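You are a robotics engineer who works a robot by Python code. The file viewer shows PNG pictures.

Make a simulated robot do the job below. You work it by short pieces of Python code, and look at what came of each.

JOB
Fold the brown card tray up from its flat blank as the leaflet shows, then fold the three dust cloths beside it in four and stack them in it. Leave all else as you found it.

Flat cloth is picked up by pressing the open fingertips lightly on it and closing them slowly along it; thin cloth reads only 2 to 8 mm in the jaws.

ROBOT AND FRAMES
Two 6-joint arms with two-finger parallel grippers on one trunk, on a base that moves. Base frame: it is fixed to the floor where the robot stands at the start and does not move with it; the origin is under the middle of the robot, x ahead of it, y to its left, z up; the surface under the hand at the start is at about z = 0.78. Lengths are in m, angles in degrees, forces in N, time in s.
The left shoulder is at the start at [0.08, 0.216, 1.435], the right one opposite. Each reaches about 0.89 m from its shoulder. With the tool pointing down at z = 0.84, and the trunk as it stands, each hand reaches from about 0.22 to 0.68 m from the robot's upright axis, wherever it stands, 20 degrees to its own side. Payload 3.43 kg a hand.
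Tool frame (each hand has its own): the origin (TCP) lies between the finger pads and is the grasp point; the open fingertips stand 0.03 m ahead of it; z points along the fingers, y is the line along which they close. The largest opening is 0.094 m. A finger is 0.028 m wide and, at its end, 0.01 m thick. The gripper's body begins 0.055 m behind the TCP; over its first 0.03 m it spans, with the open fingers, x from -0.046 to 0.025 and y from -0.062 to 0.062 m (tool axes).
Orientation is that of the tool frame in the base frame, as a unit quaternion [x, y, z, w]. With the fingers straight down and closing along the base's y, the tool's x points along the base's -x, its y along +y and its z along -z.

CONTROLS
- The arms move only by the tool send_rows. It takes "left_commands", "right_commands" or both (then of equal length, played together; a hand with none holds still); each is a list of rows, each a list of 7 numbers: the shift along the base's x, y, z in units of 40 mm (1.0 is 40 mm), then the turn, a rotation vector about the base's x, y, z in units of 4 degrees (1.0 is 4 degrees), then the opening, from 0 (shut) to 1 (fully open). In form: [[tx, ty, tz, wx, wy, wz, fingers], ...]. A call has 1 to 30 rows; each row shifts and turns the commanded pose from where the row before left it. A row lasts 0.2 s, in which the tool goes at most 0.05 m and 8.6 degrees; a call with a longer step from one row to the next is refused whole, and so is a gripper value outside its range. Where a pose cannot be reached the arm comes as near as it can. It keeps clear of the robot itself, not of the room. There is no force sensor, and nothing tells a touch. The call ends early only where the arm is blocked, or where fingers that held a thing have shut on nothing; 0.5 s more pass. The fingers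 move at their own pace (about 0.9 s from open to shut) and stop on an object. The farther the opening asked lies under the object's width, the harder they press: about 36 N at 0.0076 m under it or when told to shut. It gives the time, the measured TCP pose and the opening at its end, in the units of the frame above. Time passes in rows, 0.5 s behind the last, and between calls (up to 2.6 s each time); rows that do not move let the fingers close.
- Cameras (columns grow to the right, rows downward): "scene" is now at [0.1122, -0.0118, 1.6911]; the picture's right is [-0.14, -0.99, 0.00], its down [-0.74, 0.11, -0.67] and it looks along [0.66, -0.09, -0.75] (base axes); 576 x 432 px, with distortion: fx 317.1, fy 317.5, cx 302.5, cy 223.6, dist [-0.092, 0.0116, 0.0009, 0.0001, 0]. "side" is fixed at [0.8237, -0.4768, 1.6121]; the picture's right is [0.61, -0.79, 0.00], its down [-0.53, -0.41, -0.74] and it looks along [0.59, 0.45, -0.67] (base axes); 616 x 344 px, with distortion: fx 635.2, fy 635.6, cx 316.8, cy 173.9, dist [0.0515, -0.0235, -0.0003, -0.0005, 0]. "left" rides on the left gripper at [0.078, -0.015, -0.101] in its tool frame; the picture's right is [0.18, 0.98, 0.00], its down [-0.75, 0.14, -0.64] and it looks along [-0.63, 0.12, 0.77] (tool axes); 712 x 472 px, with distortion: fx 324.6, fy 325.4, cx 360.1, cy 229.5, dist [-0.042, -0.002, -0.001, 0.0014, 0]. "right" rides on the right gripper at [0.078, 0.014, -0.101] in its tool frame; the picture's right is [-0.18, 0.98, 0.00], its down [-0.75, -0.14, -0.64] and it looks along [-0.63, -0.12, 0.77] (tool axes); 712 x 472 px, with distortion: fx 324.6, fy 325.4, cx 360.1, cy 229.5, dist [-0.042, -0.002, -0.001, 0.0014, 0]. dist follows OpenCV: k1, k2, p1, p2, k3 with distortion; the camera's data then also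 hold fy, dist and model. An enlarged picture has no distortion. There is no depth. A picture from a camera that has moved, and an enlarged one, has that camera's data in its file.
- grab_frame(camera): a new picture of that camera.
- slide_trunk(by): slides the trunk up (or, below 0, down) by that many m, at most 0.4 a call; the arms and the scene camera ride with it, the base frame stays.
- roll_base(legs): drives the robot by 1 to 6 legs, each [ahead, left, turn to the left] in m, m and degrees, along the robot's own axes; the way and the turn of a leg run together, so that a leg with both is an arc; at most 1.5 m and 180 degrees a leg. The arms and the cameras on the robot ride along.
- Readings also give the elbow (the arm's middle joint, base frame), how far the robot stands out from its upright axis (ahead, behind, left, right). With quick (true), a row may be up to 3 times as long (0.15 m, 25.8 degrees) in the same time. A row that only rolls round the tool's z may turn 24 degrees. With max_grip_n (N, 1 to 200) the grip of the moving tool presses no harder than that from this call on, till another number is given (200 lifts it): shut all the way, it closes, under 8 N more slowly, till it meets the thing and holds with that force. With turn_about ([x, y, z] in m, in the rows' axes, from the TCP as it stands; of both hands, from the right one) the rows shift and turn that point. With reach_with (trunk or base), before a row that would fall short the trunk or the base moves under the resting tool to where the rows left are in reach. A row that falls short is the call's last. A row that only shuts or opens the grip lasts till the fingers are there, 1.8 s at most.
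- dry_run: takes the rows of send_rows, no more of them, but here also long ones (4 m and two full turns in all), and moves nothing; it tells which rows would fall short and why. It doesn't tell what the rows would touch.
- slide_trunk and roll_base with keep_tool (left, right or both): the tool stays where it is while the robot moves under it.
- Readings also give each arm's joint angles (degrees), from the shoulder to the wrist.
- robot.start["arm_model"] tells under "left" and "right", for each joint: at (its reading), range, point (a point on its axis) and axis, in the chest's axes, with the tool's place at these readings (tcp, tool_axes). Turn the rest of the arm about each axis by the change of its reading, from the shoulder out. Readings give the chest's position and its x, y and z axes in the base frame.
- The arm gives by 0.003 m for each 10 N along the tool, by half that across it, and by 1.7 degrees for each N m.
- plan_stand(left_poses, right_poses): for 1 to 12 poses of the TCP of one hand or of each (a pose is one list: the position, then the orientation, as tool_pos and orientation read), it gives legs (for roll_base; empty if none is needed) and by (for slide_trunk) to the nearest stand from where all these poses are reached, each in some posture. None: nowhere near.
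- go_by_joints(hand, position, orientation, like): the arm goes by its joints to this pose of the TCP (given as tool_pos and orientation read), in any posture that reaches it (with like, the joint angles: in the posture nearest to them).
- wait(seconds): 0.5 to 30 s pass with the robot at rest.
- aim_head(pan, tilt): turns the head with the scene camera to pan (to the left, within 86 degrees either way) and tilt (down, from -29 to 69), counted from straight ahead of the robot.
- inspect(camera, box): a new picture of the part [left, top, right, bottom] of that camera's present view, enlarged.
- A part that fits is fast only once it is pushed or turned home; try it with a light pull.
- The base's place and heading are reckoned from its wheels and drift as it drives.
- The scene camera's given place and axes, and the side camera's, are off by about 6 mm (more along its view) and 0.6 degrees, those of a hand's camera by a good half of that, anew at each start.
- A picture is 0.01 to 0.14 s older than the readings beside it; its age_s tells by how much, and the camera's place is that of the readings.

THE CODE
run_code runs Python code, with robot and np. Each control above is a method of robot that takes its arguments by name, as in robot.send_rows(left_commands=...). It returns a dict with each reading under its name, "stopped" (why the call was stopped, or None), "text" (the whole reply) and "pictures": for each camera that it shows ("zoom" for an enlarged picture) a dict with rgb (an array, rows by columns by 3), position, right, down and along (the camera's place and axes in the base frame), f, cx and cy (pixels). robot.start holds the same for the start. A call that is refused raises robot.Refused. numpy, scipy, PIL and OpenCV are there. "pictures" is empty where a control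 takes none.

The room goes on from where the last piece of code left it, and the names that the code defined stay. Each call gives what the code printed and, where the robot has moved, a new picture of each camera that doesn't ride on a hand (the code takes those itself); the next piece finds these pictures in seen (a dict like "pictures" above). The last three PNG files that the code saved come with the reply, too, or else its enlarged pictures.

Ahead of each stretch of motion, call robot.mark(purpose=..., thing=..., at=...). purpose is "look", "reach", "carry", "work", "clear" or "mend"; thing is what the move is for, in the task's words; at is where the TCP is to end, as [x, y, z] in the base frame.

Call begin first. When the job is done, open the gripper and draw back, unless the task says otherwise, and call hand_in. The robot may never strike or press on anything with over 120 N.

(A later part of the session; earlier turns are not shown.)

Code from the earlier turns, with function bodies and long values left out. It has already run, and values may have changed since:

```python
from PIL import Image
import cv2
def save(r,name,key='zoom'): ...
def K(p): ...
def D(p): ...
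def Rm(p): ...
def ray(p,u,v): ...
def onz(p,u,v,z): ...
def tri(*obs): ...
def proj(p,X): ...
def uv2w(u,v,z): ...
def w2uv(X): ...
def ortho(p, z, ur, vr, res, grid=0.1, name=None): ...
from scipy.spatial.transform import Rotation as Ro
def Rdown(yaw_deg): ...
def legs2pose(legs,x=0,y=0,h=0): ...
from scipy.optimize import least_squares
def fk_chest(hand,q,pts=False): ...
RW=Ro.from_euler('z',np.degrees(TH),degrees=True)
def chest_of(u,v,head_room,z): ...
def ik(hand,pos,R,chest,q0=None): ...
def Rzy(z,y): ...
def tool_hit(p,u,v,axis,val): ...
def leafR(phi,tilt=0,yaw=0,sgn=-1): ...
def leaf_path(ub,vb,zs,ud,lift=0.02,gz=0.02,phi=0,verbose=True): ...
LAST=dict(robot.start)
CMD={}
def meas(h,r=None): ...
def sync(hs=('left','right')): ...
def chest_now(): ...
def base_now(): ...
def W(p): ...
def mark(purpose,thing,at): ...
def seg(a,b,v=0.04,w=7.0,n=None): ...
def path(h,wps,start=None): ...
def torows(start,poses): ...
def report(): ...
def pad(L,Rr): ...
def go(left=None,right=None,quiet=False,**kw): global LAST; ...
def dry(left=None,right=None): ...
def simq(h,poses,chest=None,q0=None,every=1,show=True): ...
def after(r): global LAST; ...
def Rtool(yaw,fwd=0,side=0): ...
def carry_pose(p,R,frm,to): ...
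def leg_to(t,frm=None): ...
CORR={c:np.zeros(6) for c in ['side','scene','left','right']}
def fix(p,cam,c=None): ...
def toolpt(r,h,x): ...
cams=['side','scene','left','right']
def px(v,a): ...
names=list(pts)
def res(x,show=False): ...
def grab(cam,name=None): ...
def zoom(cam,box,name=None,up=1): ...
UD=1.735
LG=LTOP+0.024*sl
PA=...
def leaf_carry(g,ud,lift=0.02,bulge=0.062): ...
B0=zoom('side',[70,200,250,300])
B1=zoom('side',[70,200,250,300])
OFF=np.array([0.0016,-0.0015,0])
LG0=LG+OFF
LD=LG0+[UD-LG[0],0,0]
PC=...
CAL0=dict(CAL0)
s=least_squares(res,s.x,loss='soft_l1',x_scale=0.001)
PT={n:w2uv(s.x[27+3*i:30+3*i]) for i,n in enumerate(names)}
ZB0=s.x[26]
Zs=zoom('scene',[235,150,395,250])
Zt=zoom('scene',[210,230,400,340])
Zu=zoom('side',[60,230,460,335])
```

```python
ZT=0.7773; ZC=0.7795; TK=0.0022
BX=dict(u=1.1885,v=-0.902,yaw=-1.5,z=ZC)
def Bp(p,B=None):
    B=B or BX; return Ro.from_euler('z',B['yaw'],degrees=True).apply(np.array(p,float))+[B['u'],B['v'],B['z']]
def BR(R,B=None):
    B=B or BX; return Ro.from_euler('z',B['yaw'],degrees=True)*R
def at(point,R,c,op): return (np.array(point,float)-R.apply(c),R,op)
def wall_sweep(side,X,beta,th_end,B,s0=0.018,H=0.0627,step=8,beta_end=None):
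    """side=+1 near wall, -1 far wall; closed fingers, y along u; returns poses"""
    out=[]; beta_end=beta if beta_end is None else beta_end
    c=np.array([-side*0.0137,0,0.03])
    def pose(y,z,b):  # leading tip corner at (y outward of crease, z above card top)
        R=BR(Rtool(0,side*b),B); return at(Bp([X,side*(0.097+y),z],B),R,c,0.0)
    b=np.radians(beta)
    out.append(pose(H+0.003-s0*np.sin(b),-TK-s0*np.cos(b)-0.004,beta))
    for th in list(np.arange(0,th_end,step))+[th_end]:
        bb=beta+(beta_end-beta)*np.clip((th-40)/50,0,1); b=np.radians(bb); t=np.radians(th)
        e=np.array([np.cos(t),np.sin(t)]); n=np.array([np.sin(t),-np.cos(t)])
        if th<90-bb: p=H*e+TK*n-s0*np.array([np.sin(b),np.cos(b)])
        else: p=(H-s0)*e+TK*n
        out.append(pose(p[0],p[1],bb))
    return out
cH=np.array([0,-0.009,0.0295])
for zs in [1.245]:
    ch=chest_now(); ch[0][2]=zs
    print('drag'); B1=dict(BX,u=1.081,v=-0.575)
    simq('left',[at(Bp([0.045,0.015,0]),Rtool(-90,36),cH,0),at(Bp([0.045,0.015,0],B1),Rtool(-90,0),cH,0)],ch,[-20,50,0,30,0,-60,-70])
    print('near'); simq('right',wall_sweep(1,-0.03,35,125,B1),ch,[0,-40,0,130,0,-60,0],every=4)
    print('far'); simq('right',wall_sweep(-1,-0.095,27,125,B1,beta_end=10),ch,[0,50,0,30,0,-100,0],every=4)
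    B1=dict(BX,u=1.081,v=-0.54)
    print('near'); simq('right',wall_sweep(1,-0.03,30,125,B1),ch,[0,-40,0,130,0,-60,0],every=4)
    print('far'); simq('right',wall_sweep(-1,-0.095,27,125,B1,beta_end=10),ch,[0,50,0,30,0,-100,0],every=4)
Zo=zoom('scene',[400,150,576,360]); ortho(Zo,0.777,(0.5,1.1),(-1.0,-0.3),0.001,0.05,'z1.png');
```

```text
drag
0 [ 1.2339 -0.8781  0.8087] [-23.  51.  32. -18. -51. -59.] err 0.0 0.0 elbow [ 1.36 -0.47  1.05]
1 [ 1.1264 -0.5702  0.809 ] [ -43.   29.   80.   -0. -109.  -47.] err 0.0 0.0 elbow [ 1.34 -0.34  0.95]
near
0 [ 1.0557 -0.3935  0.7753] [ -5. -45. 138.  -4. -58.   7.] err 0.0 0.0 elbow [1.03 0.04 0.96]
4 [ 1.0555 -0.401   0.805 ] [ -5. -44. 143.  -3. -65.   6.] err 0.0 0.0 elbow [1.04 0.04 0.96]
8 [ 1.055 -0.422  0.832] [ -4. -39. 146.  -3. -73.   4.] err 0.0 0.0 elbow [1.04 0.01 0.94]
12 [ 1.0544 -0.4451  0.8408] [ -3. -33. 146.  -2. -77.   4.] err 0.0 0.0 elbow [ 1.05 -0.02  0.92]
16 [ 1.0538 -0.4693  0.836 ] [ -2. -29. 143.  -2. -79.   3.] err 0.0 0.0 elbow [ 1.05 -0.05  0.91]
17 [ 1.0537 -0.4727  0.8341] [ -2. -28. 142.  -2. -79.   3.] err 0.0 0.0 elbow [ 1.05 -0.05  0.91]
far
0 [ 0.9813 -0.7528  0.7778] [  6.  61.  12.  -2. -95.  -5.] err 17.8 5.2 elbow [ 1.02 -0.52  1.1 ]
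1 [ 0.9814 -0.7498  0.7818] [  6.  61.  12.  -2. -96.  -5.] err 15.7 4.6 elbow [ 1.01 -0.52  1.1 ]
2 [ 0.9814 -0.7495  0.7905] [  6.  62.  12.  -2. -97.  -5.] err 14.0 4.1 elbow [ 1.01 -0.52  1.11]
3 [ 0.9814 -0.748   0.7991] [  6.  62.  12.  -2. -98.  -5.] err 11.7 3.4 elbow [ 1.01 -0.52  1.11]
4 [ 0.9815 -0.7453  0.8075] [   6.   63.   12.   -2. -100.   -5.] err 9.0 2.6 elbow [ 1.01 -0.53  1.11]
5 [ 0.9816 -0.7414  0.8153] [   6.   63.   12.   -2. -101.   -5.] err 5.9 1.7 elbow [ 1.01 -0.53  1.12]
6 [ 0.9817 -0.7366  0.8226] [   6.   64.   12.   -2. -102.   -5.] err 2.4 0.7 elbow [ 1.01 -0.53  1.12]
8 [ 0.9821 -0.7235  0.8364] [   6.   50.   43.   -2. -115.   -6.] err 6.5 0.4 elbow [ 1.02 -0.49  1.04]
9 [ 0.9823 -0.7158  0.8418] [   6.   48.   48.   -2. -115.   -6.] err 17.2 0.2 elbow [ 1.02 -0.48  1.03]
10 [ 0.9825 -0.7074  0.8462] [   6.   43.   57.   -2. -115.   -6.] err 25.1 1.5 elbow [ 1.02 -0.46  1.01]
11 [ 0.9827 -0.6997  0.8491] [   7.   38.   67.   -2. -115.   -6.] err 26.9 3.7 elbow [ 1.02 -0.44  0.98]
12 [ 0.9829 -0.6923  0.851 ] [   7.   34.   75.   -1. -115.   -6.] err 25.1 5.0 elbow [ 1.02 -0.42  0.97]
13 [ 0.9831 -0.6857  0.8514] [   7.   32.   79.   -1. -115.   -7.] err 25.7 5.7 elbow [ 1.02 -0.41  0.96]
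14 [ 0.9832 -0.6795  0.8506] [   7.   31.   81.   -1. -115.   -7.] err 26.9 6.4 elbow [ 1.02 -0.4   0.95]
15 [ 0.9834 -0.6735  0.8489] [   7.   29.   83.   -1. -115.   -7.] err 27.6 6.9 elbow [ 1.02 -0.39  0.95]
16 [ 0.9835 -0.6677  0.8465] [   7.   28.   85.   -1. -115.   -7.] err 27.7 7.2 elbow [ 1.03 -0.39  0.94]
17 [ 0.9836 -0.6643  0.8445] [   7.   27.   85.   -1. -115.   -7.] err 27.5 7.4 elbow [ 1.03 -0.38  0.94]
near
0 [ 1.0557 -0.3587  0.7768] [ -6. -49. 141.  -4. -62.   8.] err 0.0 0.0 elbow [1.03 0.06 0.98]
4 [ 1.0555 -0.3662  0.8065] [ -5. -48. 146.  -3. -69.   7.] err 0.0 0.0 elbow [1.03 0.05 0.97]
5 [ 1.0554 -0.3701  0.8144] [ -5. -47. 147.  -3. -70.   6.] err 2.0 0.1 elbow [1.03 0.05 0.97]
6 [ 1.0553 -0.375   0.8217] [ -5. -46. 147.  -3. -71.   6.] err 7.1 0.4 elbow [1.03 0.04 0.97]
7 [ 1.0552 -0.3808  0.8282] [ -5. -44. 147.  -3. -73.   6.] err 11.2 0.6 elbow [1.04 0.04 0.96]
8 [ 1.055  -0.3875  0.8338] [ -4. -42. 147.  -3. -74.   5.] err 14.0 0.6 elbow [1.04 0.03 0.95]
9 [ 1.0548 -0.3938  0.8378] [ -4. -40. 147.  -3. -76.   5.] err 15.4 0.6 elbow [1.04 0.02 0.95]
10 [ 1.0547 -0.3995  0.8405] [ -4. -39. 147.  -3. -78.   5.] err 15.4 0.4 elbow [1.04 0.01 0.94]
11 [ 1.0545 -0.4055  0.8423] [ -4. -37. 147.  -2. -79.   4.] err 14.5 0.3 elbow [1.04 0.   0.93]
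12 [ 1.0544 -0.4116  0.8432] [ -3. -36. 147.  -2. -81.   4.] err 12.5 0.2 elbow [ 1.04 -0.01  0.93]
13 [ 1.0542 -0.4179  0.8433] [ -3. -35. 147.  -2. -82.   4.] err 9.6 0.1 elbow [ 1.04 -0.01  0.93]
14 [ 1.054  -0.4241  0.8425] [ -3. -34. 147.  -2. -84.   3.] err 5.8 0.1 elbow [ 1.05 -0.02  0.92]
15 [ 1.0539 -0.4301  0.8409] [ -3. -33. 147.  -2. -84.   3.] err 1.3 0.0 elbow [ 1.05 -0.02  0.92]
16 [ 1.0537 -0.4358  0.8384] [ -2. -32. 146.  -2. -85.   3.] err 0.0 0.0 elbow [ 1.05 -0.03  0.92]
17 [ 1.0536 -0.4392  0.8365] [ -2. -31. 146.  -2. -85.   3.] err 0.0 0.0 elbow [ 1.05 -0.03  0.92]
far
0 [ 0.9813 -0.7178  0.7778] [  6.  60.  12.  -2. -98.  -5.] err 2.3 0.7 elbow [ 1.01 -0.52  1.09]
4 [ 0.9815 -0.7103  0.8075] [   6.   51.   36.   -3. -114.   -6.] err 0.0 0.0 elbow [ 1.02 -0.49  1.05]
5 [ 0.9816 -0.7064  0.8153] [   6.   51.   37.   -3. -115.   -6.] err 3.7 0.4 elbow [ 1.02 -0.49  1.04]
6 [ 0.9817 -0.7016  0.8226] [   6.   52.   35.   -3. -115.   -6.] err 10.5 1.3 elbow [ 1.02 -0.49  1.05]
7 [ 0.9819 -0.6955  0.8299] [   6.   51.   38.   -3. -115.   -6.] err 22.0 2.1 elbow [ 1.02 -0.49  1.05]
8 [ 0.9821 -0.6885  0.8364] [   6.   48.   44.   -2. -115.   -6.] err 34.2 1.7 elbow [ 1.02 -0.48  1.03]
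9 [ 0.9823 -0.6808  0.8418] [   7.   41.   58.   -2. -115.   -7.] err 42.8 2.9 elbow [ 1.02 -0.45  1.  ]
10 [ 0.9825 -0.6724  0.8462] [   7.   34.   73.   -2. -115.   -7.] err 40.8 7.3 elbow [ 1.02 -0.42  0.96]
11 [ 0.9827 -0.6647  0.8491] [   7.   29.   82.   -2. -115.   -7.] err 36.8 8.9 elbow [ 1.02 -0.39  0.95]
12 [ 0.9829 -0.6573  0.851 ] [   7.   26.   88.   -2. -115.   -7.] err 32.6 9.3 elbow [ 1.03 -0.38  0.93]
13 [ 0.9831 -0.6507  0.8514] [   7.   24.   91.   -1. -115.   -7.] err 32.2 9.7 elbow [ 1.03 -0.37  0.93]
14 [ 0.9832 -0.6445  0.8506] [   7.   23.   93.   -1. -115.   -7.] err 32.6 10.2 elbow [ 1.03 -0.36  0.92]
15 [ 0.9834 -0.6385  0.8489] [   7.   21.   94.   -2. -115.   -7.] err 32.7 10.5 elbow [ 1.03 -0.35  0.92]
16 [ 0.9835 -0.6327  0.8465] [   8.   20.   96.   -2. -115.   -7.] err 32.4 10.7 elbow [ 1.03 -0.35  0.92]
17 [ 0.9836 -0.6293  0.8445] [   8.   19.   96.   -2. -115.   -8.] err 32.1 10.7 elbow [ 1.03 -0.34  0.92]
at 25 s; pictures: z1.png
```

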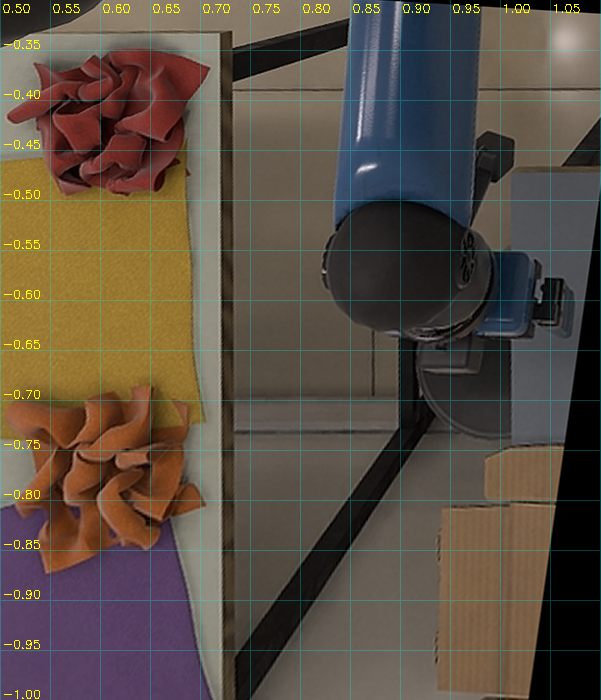

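```python
def wall_sweep(side,X,beta,th_end,B,s0=0.02,H=0.0627,step=8,beta_end=None,fade=(0,60)):
    out=[]; beta_end=beta if beta_end is None else beta_end
    c=np.array([-side*0.0137,0,0.03])
    def pose(y,z,b):
        R=BR(Rtool(0,side*b),B); return at(Bp([X,side*(0.097+y),z],B),R,c,0.0)
    b=np.radians(beta)
    out.append(pose(H+0.002-s0*np.sin(b),-TK-s0*np.cos(b)-0.008,beta))
    for th in list(np.arange(0,th_end-step/2,step))+[th_end]:
        bb=beta+(beta_end-beta)*np.clip((th-fade[0])/(fade[1]-fade[0]),0,1); b=np.radians(bb); t=np.radians(th)
        e=np.array([np.cos(t),np.sin(t)]); n=np.array([np.sin(t),-np.cos(t)])
        if th<90-bb: p=H*e+TK*n-s0*np.array([np.sin(b),np.cos(b)])
        else: p=(H-s0)*e+TK*n
        out.append(pose(p[0],p[1],bb))
    return out
def summ(h,P,ch,q0):
    o=simq(h,P,ch,q0,show=False); Q=np.array([x[0] for x in o])
    print('  j1',Q[:,0].min().round(),Q[:,0].max().round(),'j4',Q[:,3].min().round(),Q[:,3].max().round(),'j5',Q[:,4].min().round(),Q[:,4].max().round(),'j6',Q[:,5].min().round(),Q[:,5].max().round(),'j7',Q[:,6].min().round(),Q[:,6].max().round(),'maxerr',round(max(x[1] for x in o),1)); return o
for zs,vc in [(1.27,-0.55),(1.29,-0.545),(1.31,-0.54),(1.29,-0.535)]:
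    ch=chest_now(); ch[0][2]=zs; B1=dict(BX,u=1.081,v=vc); print(zs,vc)
    summ('left',[at(Bp([0.055,0.025,0]),Rtool(-90,38),cH,0),at(Bp([0.055,0.025,0],B1),Rtool(-90,0),cH,0)],ch,[-20,50,0,30,0,-60,-70])
    summ('right',wall_sweep(1,-0.035,30,125,B1,beta_end=15,fade=(40,100)),ch,[0,-40,0,130,0,-60,0])
    summ('right',wall_sweep(-1,-0.095,21,125,B1,beta_end=0,fade=(8,64)),ch,[0,50,0,30,0,-100,0])
```

```text
1.27 -0.55
  j1 -45.0 -23.0 j4 36.0 85.0 j5 -19.0 -0.0 j6 -108.0 -49.0 j7 -58.0 -45.0 maxerr 0.0
  j1 -2.0 -0.0 j4 135.0 145.0 j5 -1.0 -0.0 j6 -105.0 -59.0 j7 1.0 3.0 maxerr 0.0
  j1 6.0 8.0 j4 12.0 98.0 j5 -2.0 0.0 j6 -115.0 -91.0 j7 -7.0 -5.0 maxerr 4.8
1.29 -0.545
  j1 -45.0 -23.0 j4 27.0 84.0 j5 -21.0 -0.0 j6 -105.0 -43.0 j7 -55.0 -44.0 maxerr 0.0
  j1 -2.0 -0.0 j4 131.0 142.0 j5 -2.0 -0.0 j6 -100.0 -55.0 j7 1.0 3.0 maxerr 0.0
  j1 6.0 8.0 j4 12.0 97.0 j5 -2.0 0.0 j6 -114.0 -88.0 j7 -7.0 -5.0 maxerr 3.7
1.31 -0.54
  j1 -46.0 -23.0 j4 2.0 12.0 j5 -26.0 -0.0 j6 -79.0 -34.0 j7 -49.0 -44.0 maxerr 60.0
  j1 -2.0 -0.0 j4 128.0 139.0 j5 -2.0 -0.0 j6 -96.0 -51.0 j7 1.0 3.0 maxerr 0.0
  j1 6.0 8.0 j4 12.0 95.0 j5 -2.0 0.0 j6 -111.0 -86.0 j7 -7.0 -5.0 maxerr 6.4
1.29 -0.535
  j1 -46.0 -23.0 j4 27.0 85.0 j5 -21.0 -0.0 j6 -106.0 -43.0 j7 -55.0 -43.0 maxerr 0.0
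  j1 -2.0 -0.0 j4 132.0 143.0 j5 -2.0 -0.0 j6 -100.0 -53.0 j7 1.0 3.0 maxerr 0.0
  j1 6.0 8.0 j4 19.0 99.0 j5 -2.0 0.0 j6 -115.0 -93.0 j7 -7.0 -5.0 maxerr 0.0
at 25 s; pictures: none, as the robot has not moved
```

```python
BT=dict(BX,u=1.081,v=-0.538); ZS=1.295; dz=LAST['chest position'][2]-ZS
HOLD=[0.055,0.022,0]
du=np.array([LD[0]-LG[0],0,0])
rel=[(LD+[0,0,0.0015],leafR(0),0.0),(LD+[0,0,0.0015],leafR(0),0.45)]
PL=path('left',[(np.array([1.244,-0.641,1.053])+du,leafR(0,-15),0.7,0.03),(np.array([1.235,-0.655,1.092])+du,leafR(0,-28),0.75,0.03)],rel[-1])
pre=at(Bp(HOLD)+[0,0,0.03+dz],Rtool(-90,38),cH,0.0)
PL2=path('left',[([1.60,-0.73,1.10],Rtool(-90,15),0.5,0.045),(pre[0],pre[1],0.0,0.045)],PL[-1])
n0=wall_sweep(1,-0.031,30,125,BT)[0]
PR2=path('right',[(n0[0]+[0,0.025,dz],n0[1],0.0,0.04,7,len(PL2))])
dry(rel+PL+PL2,[CMD['right']]*len(rel+PL)+PR2)
mark('clear','leaflet',PL[-1][0]); go(rel+PL,quiet=True)
mark('reach','card blank',Bp(HOLD)+[0,0,0.03]); go(PL2,PR2)
```

```text
dry: every row is in reach
left [ 1.243  -0.8708  1.0501] err mm [-1.  -0.4 -0.8] deg 0.3 w 0.0 q [-22.7, 47.3, 0.0, 35.5, -18.6, -48.8, -58.5]
right [ 1.0541 -0.3331  0.9836] err mm [-0.6  0.6 -0.1] deg 0.3 w 0.0 q [-8.6, -52.0, 0.0, 131.5, -6.3, -50.0, 12.0]
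t 30.8 chest z 1.5076 stopped None
at 31 s; pictures: scene, side
```

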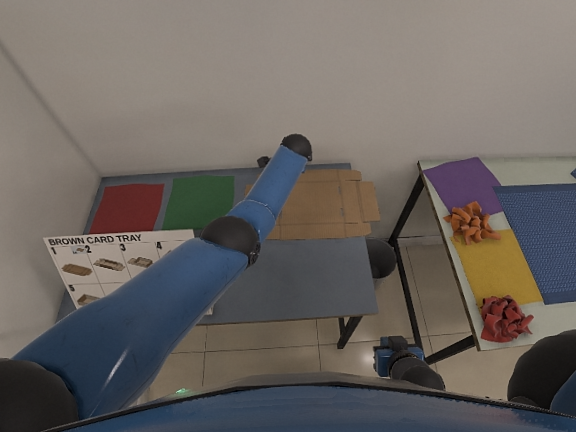

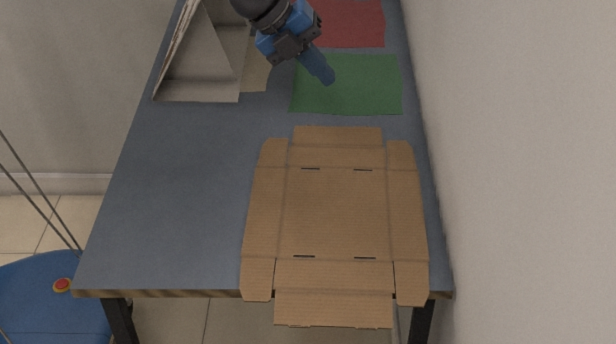

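```python
mark('reach','card blank',at(Bp(HOLD),Rtool(-90,38),cH,0)[0])
old={h:CMD[h] for h in CMD}; z0=LAST['chest position'][2]
r=robot.slide_trunk(by=-dz); LAST={k:v for k,v in r.items() if k!='pictures'}
for h in CMD: CMD[h]=(old[h][0]+[0,0,-dz],old[h][1],old[h][2])
report()
def hp(depth,B=None,tilt=38): return at(Bp(HOLD,B)+[0,0,-depth],Rtool(-90,tilt),cH,0.0)
go([hp(-0.015),hp(-0.005),hp(0.0),hp(0.003)])
zoom('side',[270,130,430,220],'z1.png',2); grab('left','z2.png');
```

```text
left [ 1.2432 -0.8709  0.8381] err mm [-0.8 -0.5 -0.2] deg 0.3 w 0.0 q [-22.7, 47.2, 0.0, 35.8, -18.6, -49.0, -58.6]
right [ 1.0541 -0.3323  0.7709] err mm [-0.6  1.4 -0.2] deg 0.3 w 0.0 q [-8.2, -52.1, 0.0, 131.6, -6.1, -49.9, 11.6]
t 33.9 chest z 1.2946 stopped None
left [ 1.2431 -0.8712  0.811 ] err mm [-0.9 -0.8  5.7] deg 0.5 w 0.0 q [-22.8, 54.5, 0.0, 15.4, -24.2, -36.4, -51.1]
right [ 1.0544 -0.3312  0.7708] err mm [-0.3  2.5 -0.3] deg 0.4 w 0.0 q [-8.2, -52.1, 0.0, 131.4, -6.1, -49.8, 11.6]
t 34.9 chest z 1.2947 stopped None
at 35 s; pictures: scene, side, z1.png, z2.png
```

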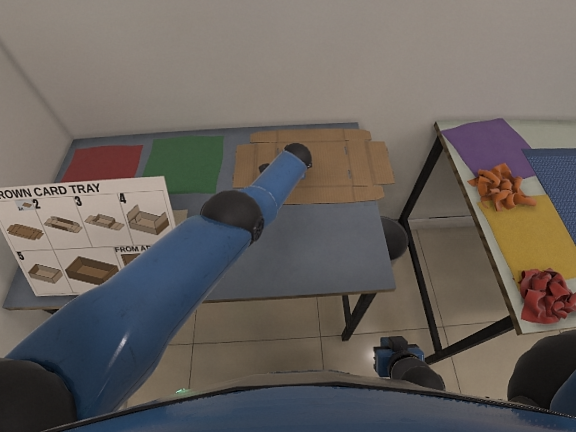

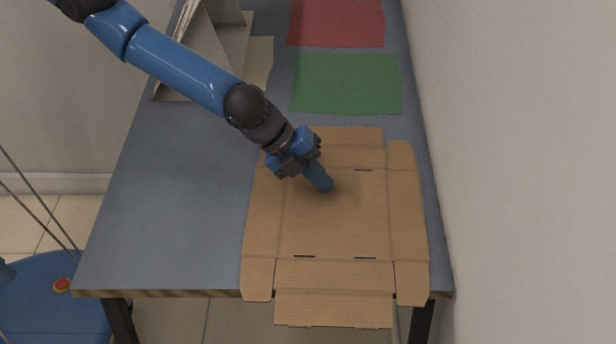

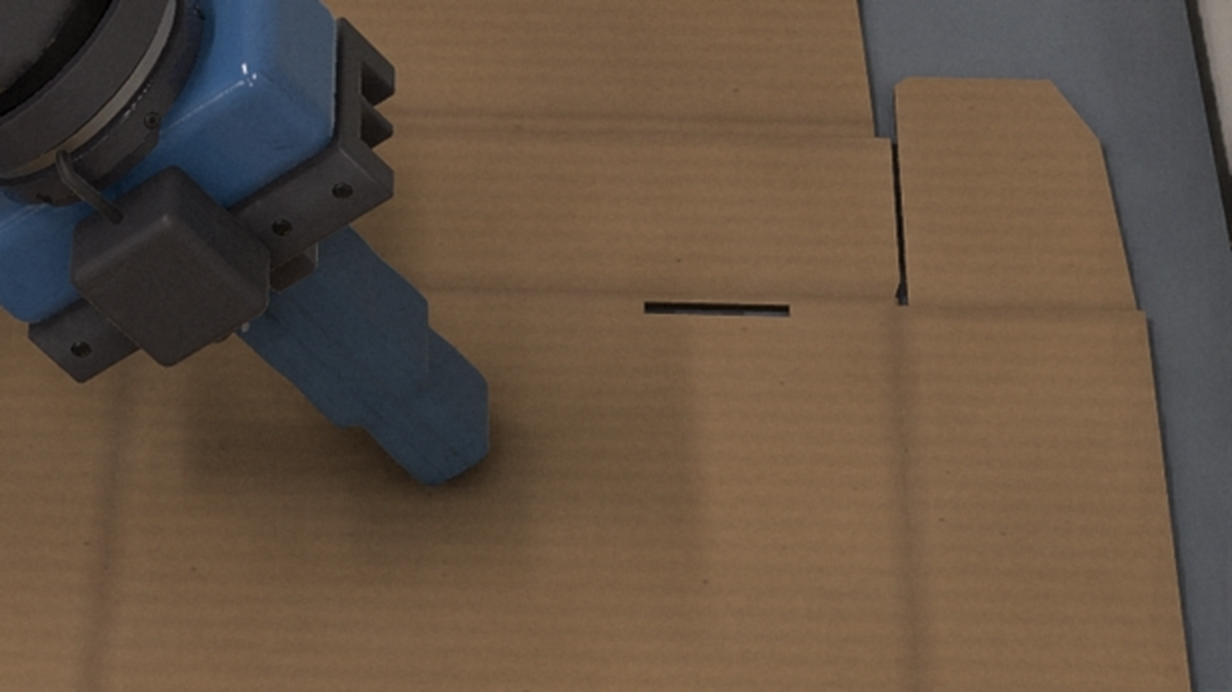

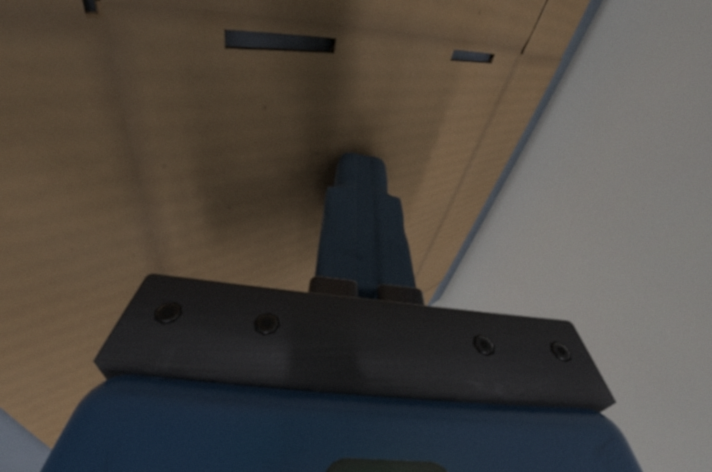

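```python
ZC=0.7812; ZT=ZC-TK; BX['z']=ZC; BT['z']=ZC; cH=np.array([0,-0.010,0.030])
def Bmix(a,b,s): return {k:a[k]+(b[k]-a[k])*s for k in a}
def drag(s0,s1,n): 
    return [hp(0.003,Bmix(BX,BT,s_),38*max(0,1-s_/0.85)) for s_ in np.linspace(s0,s1,n+1)[1:]]
mark('carry','card blank, to the table corner',hp(0,BT,0)[0])
P=drag(0,0.03,1)+drag(0.03,0.75,11); dry(P); go(P)
def ortho_box(cam='scene',B=None,z=None,name='z1.png',half=(0.3,0.2),res=0.0005,box=None):
    B=B or BX; full=grab(cam)
    c=proj(full,uv2w(np.array([B['u']-half[0],B['u']+half[0]]*2),np.array([B['v']-half[1]]*2+[B['v']+half[1]]*2),ZC))
    H_,W_=full['rgb'].shape[:2]
    bb=box or [max(0,c[:,0].min()),max(0,c[:,1].min()),min(W_,c[:,0].max()),min(H_,c[:,1].max())]
    p=zoom(cam,bb); ortho(p,z or ZC,(B['u']-half[0],B['u']+half[0]),(B['v']-half[1],B['v']+half[1]),res,0.05,name); return p
print(Bmix(BX,BT,0.75)); ortho_box('scene',Bmix(BX,BT,0.75));
```

```text
dry: every row is in reach
left [ 1.1625 -0.6188  0.813 ] err mm [-1.  -2.7  4.1] deg 0.7 w 0.0 q [-37.5, 27.6, 0.0, 73.8, -3.3, -97.5, -52.2]
right [ 1.0543 -0.332   0.7706] err mm [-0.4  1.7 -0.5] deg 0.3 w 0.0 q [-8.4, -52.1, 0.0, 131.5, -6.2, -49.9, 11.7]
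t 37.7 chest z 1.2945 stopped None
{'u': 1.107875, 'v': -0.629, 'yaw': -1.5, 'z': 0.7812}
at 38 s; pictures: scene, side, z1.png
```

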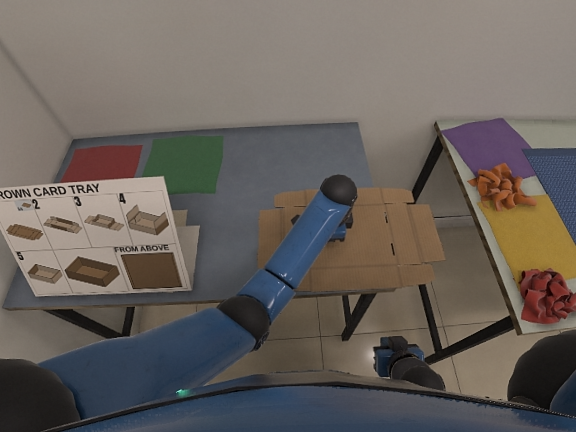

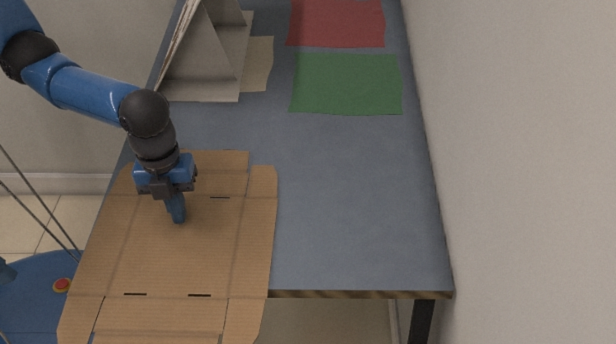

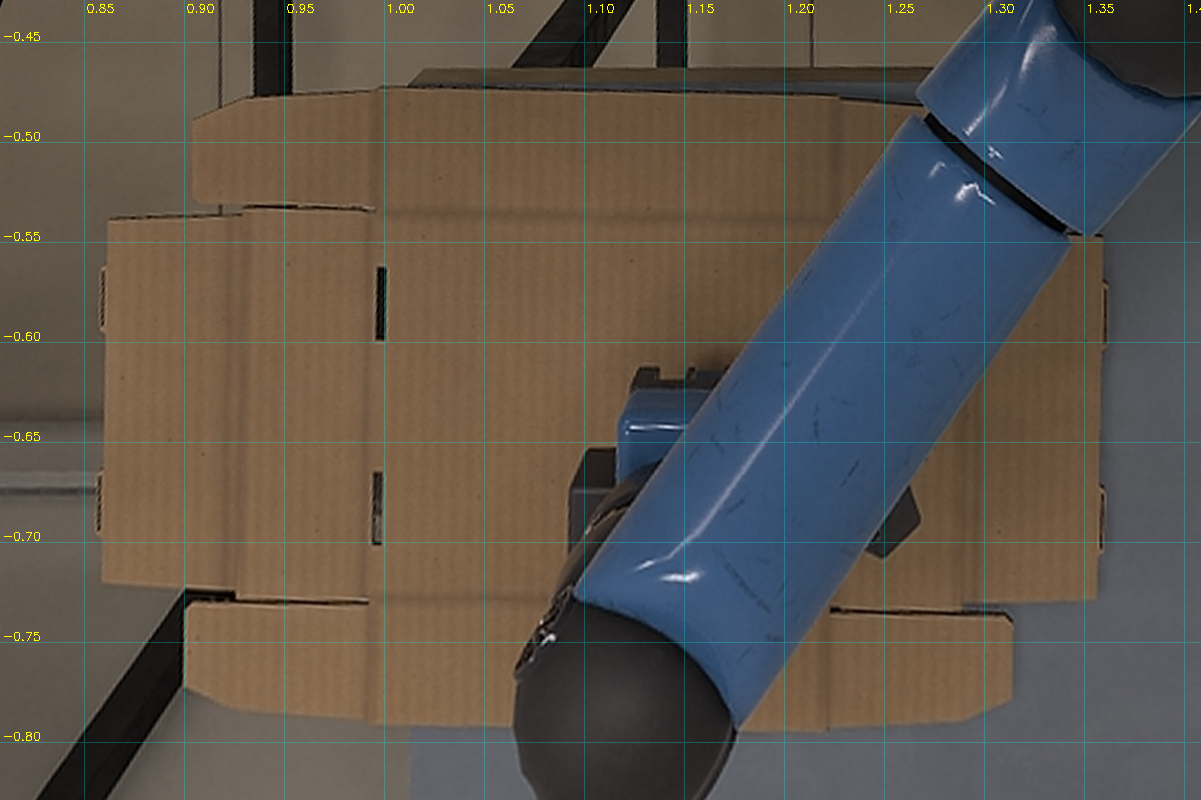

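```python
P=drag(0.75,1.0,5); P=[(p[0]+np.array([-0.001,0.004,0])*k/5,p[1],p[2]) for k,p in enumerate(P,1)]
go(P)
XE=0.1165; YS=0.097; HS=0.0627; HO=0.0655; HT=0.006; HI=0.061; XA=0.1135; LE=0.094
def box_model(A):
    """A: angles wN,wF, eRN,eRF,eLN,eLF, oR,tR,iR, oL,tL,iL -> dict of polylines in box frame (inner faces)"""
    g=lambda k: np.radians(A.get(k,0)); M={}
    M['floor']=np.array([[-XE,-YS,0],[XE,-YS,0],[XE,YS,0],[-XE,YS,0]])
    for sx in (-1,1):
        for sy in (-1,1):
            M['slot%d%d'%(sx,sy)]=np.array([[sx*a,sy*b,0] for a,b in [(0.1093,0.033),(0.1143,0.033),(0.1143,0.0695),(0.1093,0.0695)]])
    for sy,n in ((1,'N'),(-1,'F')):
        t=g('w'+n); e=np.array([0,sy*np.cos(t),np.sin(t)]); nn=np.array([0,-sy*np.sin(t),np.cos(t)]); o=np.array([0,sy*YS,0]); x=np.array([1.,0,0])
        M['w'+n]=np.array([o-0.1153*x,o+0.1153*x,o+0.1153*x+HS*e,o-0.1153*x+HS*e])
        for sx,m in ((-1,'R'),(1,'L')):
            t2=g('e'+m+n); d=sx*x*np.cos(t2)+nn*np.sin(t2); o2=o+sx*XA*x
            M['e'+m+n]=np.array([o2+a*d+b*e for a,b in [(0,0.002),(LE-0.004,0.003),(LE,0.007),(LE,0.045),(LE-0.024,0.0565),(0,0.0605)]])
    for sx,m in ((-1,'R'),(1,'L')):
        p=np.array([sx*XE,0,0]); t=0; y=np.array([0,1.,0])
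        for k,L_,w0,w1 in (('o',HO,0.098,0.098),('t',HT,0.094,0.094),('i',HI,0.094,0.0915)):
            t+=g(k+m); e=np.array([sx*np.cos(t),0,np.sin(t)]); q=p+L_*e
            M[k+m]=np.array([p-w0*y,p+w0*y,q+w1*y,q-w1*y]); p=q
        for sy in (-1,1): M['tab'+m+str(sy)]=np.array([p+sy*0.034*y,p+sy*0.036*y+0.003*e,p+sy*0.067*y+0.003*e,p+sy*0.069*y])
    return M
def overlay(p,A,B=None,name=None,up=2,col=(0,255,0)):
    im=np.array(Image.fromarray(p['rgb']).resize((int(p['rgb'].shape[1]*up),int(p['rgb'].shape[0]*up)),Image.LANCZOS))
    for k,poly in box_model(A).items():
        X=np.array([Bp(q,B) for q in poly]); uv=(proj(p,uv2w(X[:,0],X[:,1],X[:,2]))+0.5)*up-0.5
        if np.abs(uv).max()<9000: cv2.polylines(im,[np.round(uv*16).astype(np.int32)],True,col,1,cv2.LINE_AA,4)
    if name: Image.fromarray(im).save(name)
    return im
def view(cam,B=None,half=(0.27,0.18),ztop=0.07,cen=(0,0)):
    B=B or BX; full=grab(cam); X=np.array([Bp([cen[0]+a*half[0],cen[1]+b*half[1],c],B) for a in (-1,1) for b in (-1,1) for c in (0,ztop)])
    c=proj(full,uv2w(X[:,0],X[:,1],X[:,2])); H_,W_=full['rgb'].shape[:2]
    return zoom(cam,[max(0,c[:,0].min()),max(0,c[:,1].min()),min(W_,c[:,0].max()),min(H_,c[:,1].max())])
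BX0=dict(BX); BX=dict(BT,yaw=-1.0)
v1=view('scene'); v2=view('side')
overlay(v1,{},BX,'z1.png'); overlay(v2,{},BX,'z2.png');
```

```text
left [ 1.1342 -0.5261  0.8129] err mm [-1.4 -2.6  4.7] deg 0.4 w 0.0 q [-45.8, 21.2, 0.0, 84.0, -0.3, -104.9, -43.5]
right [ 1.0546 -0.3323  0.7707] err mm [-0.1  1.4 -0.4] deg 0.3 w 0.0 q [-8.4, -52.1, 0.0, 131.5, -6.2, -49.8, 11.7]
t 39.2 chest z 1.2946 stopped None
at 39 s; pictures: scene, side, z1.png, z2.png
```

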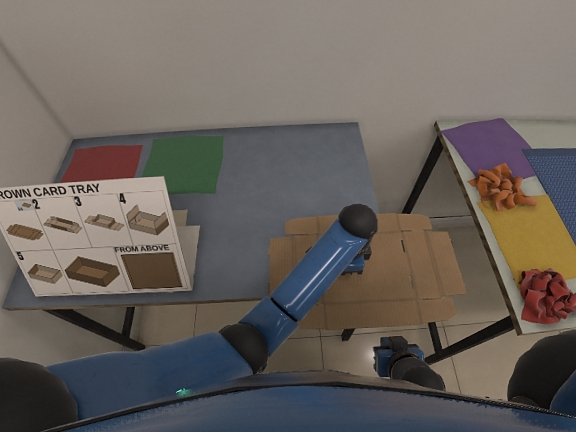

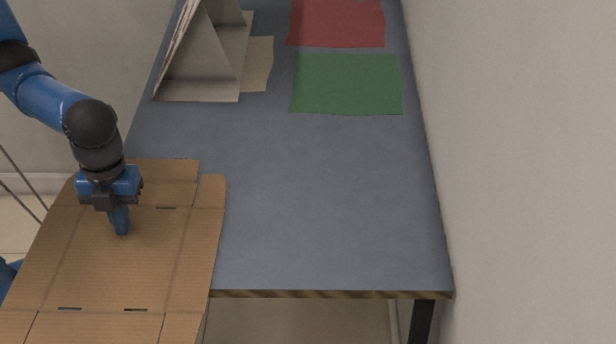

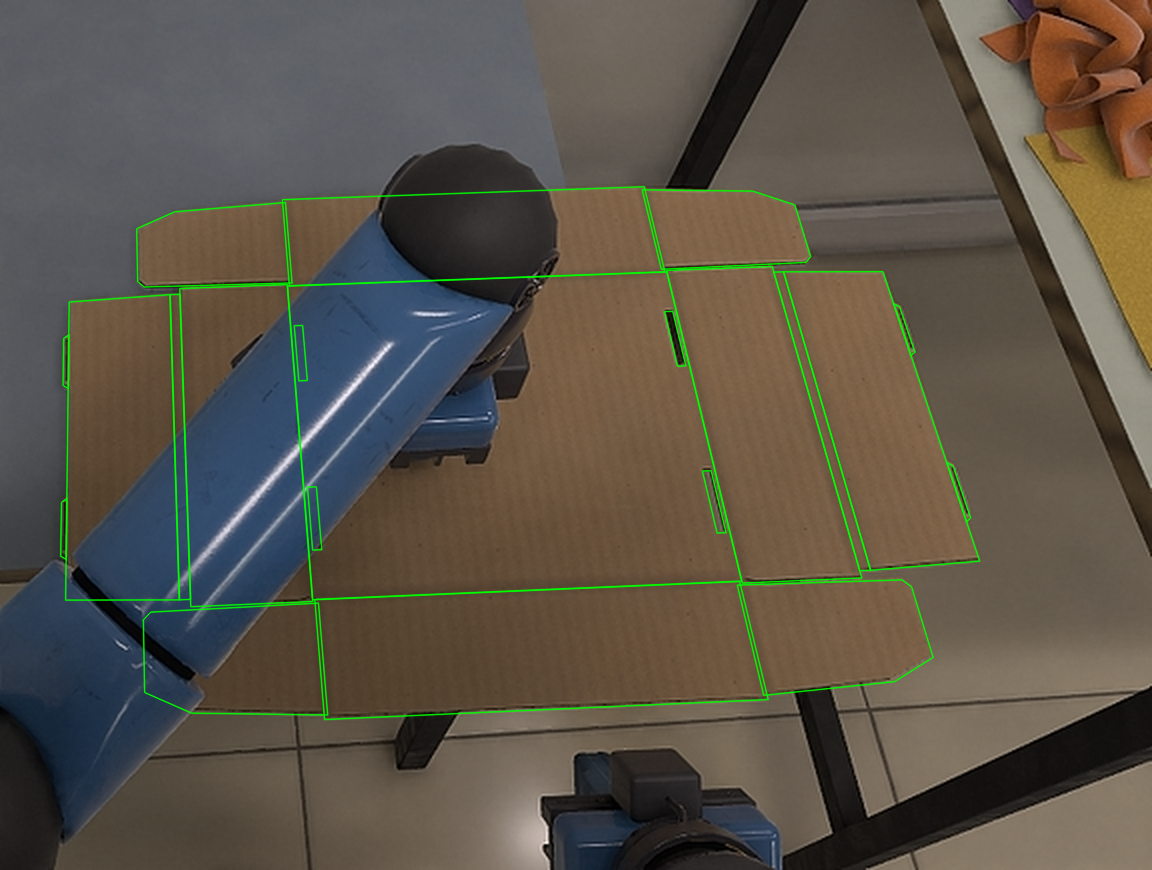

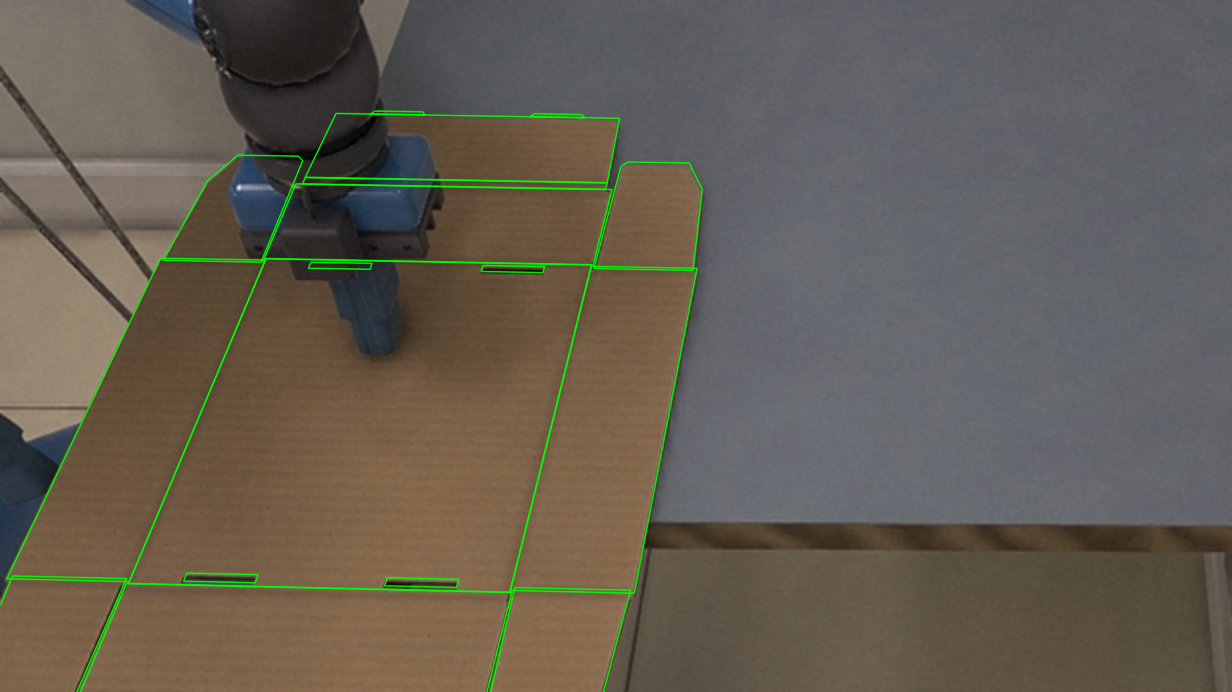

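```python
ZC=0.782; BX['z']=ZC; BX['v']=-0.5385; BX['u']=1.0805
PN=wall_sweep(1,-0.030,30,112,BX,beta_end=15,fade=(40,100))
P=path('right',[(PN[0][0],PN[0][1],0.0,0.02)])+PN[1:]
summ('right',P,chest_now(),None); dry(right=P)
mark('work','near long wall of the tray, fold up',PN[-1][0])
go(right=P)
v1=view('scene'); v2=view('side')
overlay(v1,{'wN':112},BX,'z1.png'); overlay(v2,{'wN':112},BX,'z2.png');
```

```text
j1 -5.0 -1.0 j4 131.0 142.0 j5 -3.0 -0.0 j6 -100.0 -52.0 j7 1.0 7.0 maxerr 0.0
dry: every row is in reach
left [ 1.134  -0.5263  0.8128] err mm [-1.6 -2.9  4.6] deg 0.5 w 0.0 q [-45.7, 21.2, 0.0, 84.0, -0.3, -104.8, -43.5]
right [ 1.0518 -0.4302  0.848 ] err mm [-0.5  3.7  0.2] deg 0.3 w 0.0 q [-0.9, -24.0, 0.0, 138.4, -0.3, -99.8, 1.2]
t 42.9 chest z 1.2946 stopped None
at 43 s; pictures: scene, side, z1.png, z2.png
```

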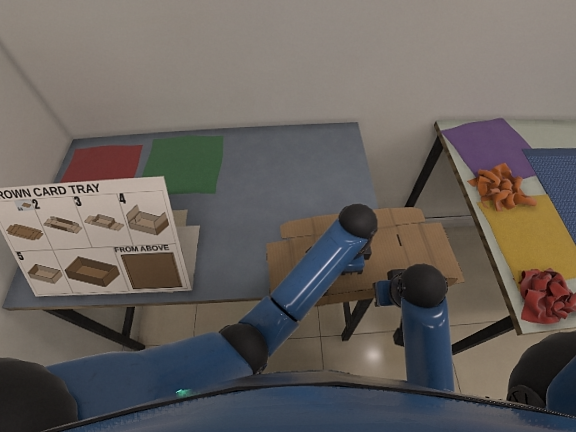

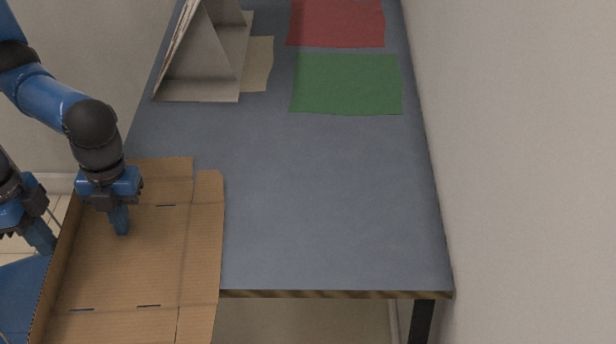

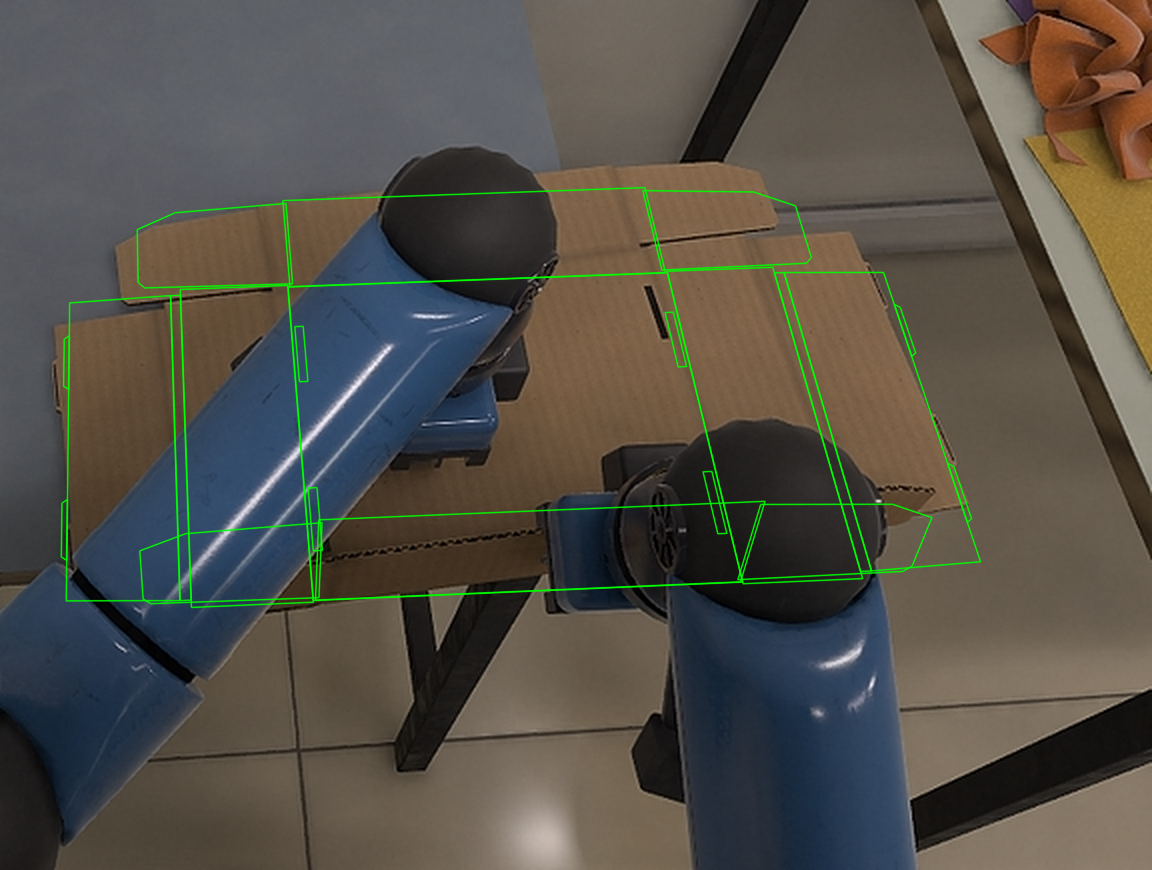

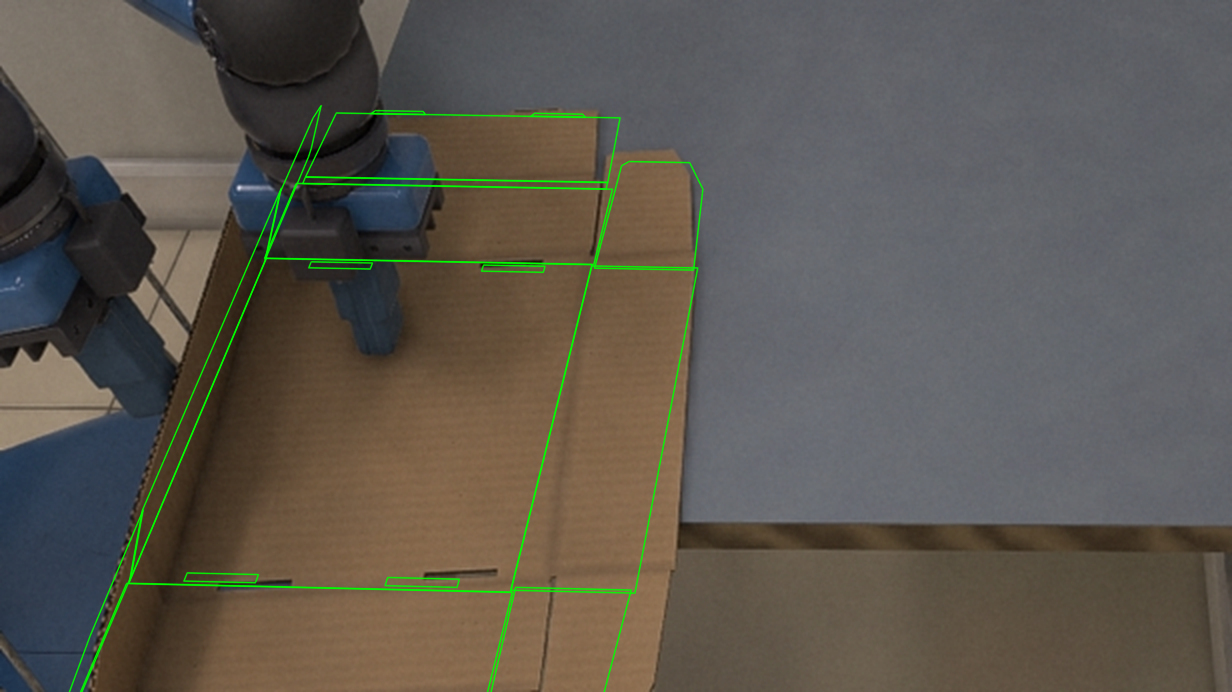

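```python
def mp(M,key):
    n,i=key
    if n.startswith('slot') and i in 'ab': # ends of a slot: a inner, b outer
        P=M[n]; return (P[0]+P[1])/2 if i=='a' else (P[2]+P[3])/2
    return M[n][i]
def fitbox(obs,A,free,B=None,up=2,extra=()):
    """obs: (pic,(name,idx),(x,y)) or (pic,(name,i,j),(x,y)) for a point on an edge"""
    B=dict(B or BX); A=dict(A); keys=[k for k in free]
    def un(x):
        b=dict(B);a=dict(A)
        for k,val in zip(keys,x):
            if k in b: b[k]=val
            else: a[k]=val
        return b,a
    def f(x):
        b,a=un(x); M=box_model(a); r=[]
        for p,key,xy in obs:
            q=(np.array(xy,float)+0.5)/up-0.5
            if len(key)==2:
                X=Bp(mp(M,key),b); Xw=uv2w(*X); r+=list((proj(p,Xw)[0]-q)*np.linalg.norm(Xw-p['position'])/p['f']*1000)
            else:
                X1=uv2w(*Bp(M[key[0]][key[1]],b)); X2=uv2w(*Bp(M[key[0]][key[2]],b)); o,d=ray(p,*q); n=np.cross(X2-X1,d); n/=np.linalg.norm(n); r.append(1000*n@(X1-o))
        return np.array(r)
    x0=[B[k] if k in B else A.get(k,0) for k in keys]
    s=least_squares(f,x0,x_scale=[0.001 if k in 'uvz' else 1 for k in keys]); b,a=un(s.x)
    print({k:round(float(v),4) for k,v in zip(keys,s.x)},'res mm',f(s.x).round(1)); return b,a
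obs=[(v1,('iR',3),(849,232)),(v1,('iL',3),(54,325)),(v1,('eLF',3),(115,246)),(v1,('eRF',3),(759,170)),(v1,('slot-1-1','b'),(648,287)),(v1,('slot-1-1','a'),(665,338)),(v1,('eRN',3),(935,490)),(v1,('wN',2,3),(330,558)),(v1,('wN',2,3),(540,533)),
(v2,('iL',3),(598,110)),(v2,('wF',3),(675,569)),(v2,('slot-1-1','a'),(424,575)),(v2,('slot-1-1','b'),(497,572)),(v2,('wN',2,3),(178,380)),(v2,('wN',2,3),(103,620))]
B1,A1=fitbox(obs,{'wN':100},['u','v','yaw','z','wN','eRN'])
overlay(v1,A1,B1,'z1.png'); overlay(v2,A1,B1,'z2.png'); grab('right','z3.png');
```

```text
{'u': 1.0821, 'v': -0.547, 'yaw': 4.2869, 'z': 0.7805, 'wN': 93.214, 'eRN': 0.4256} res mm [ 0.8 -0.7  0.   0.6 -0.2  0.4  0.2  1.5 -0.1  0.   0.5  1.1  0.4 -0.2
 -0.4  1.   0.8 -0.3  0.6 -0.7  0.8  0.1  0.6 -0.3  0.  -0.6]
at 43 s; pictures: z1.png, z2.png, z3.png
```

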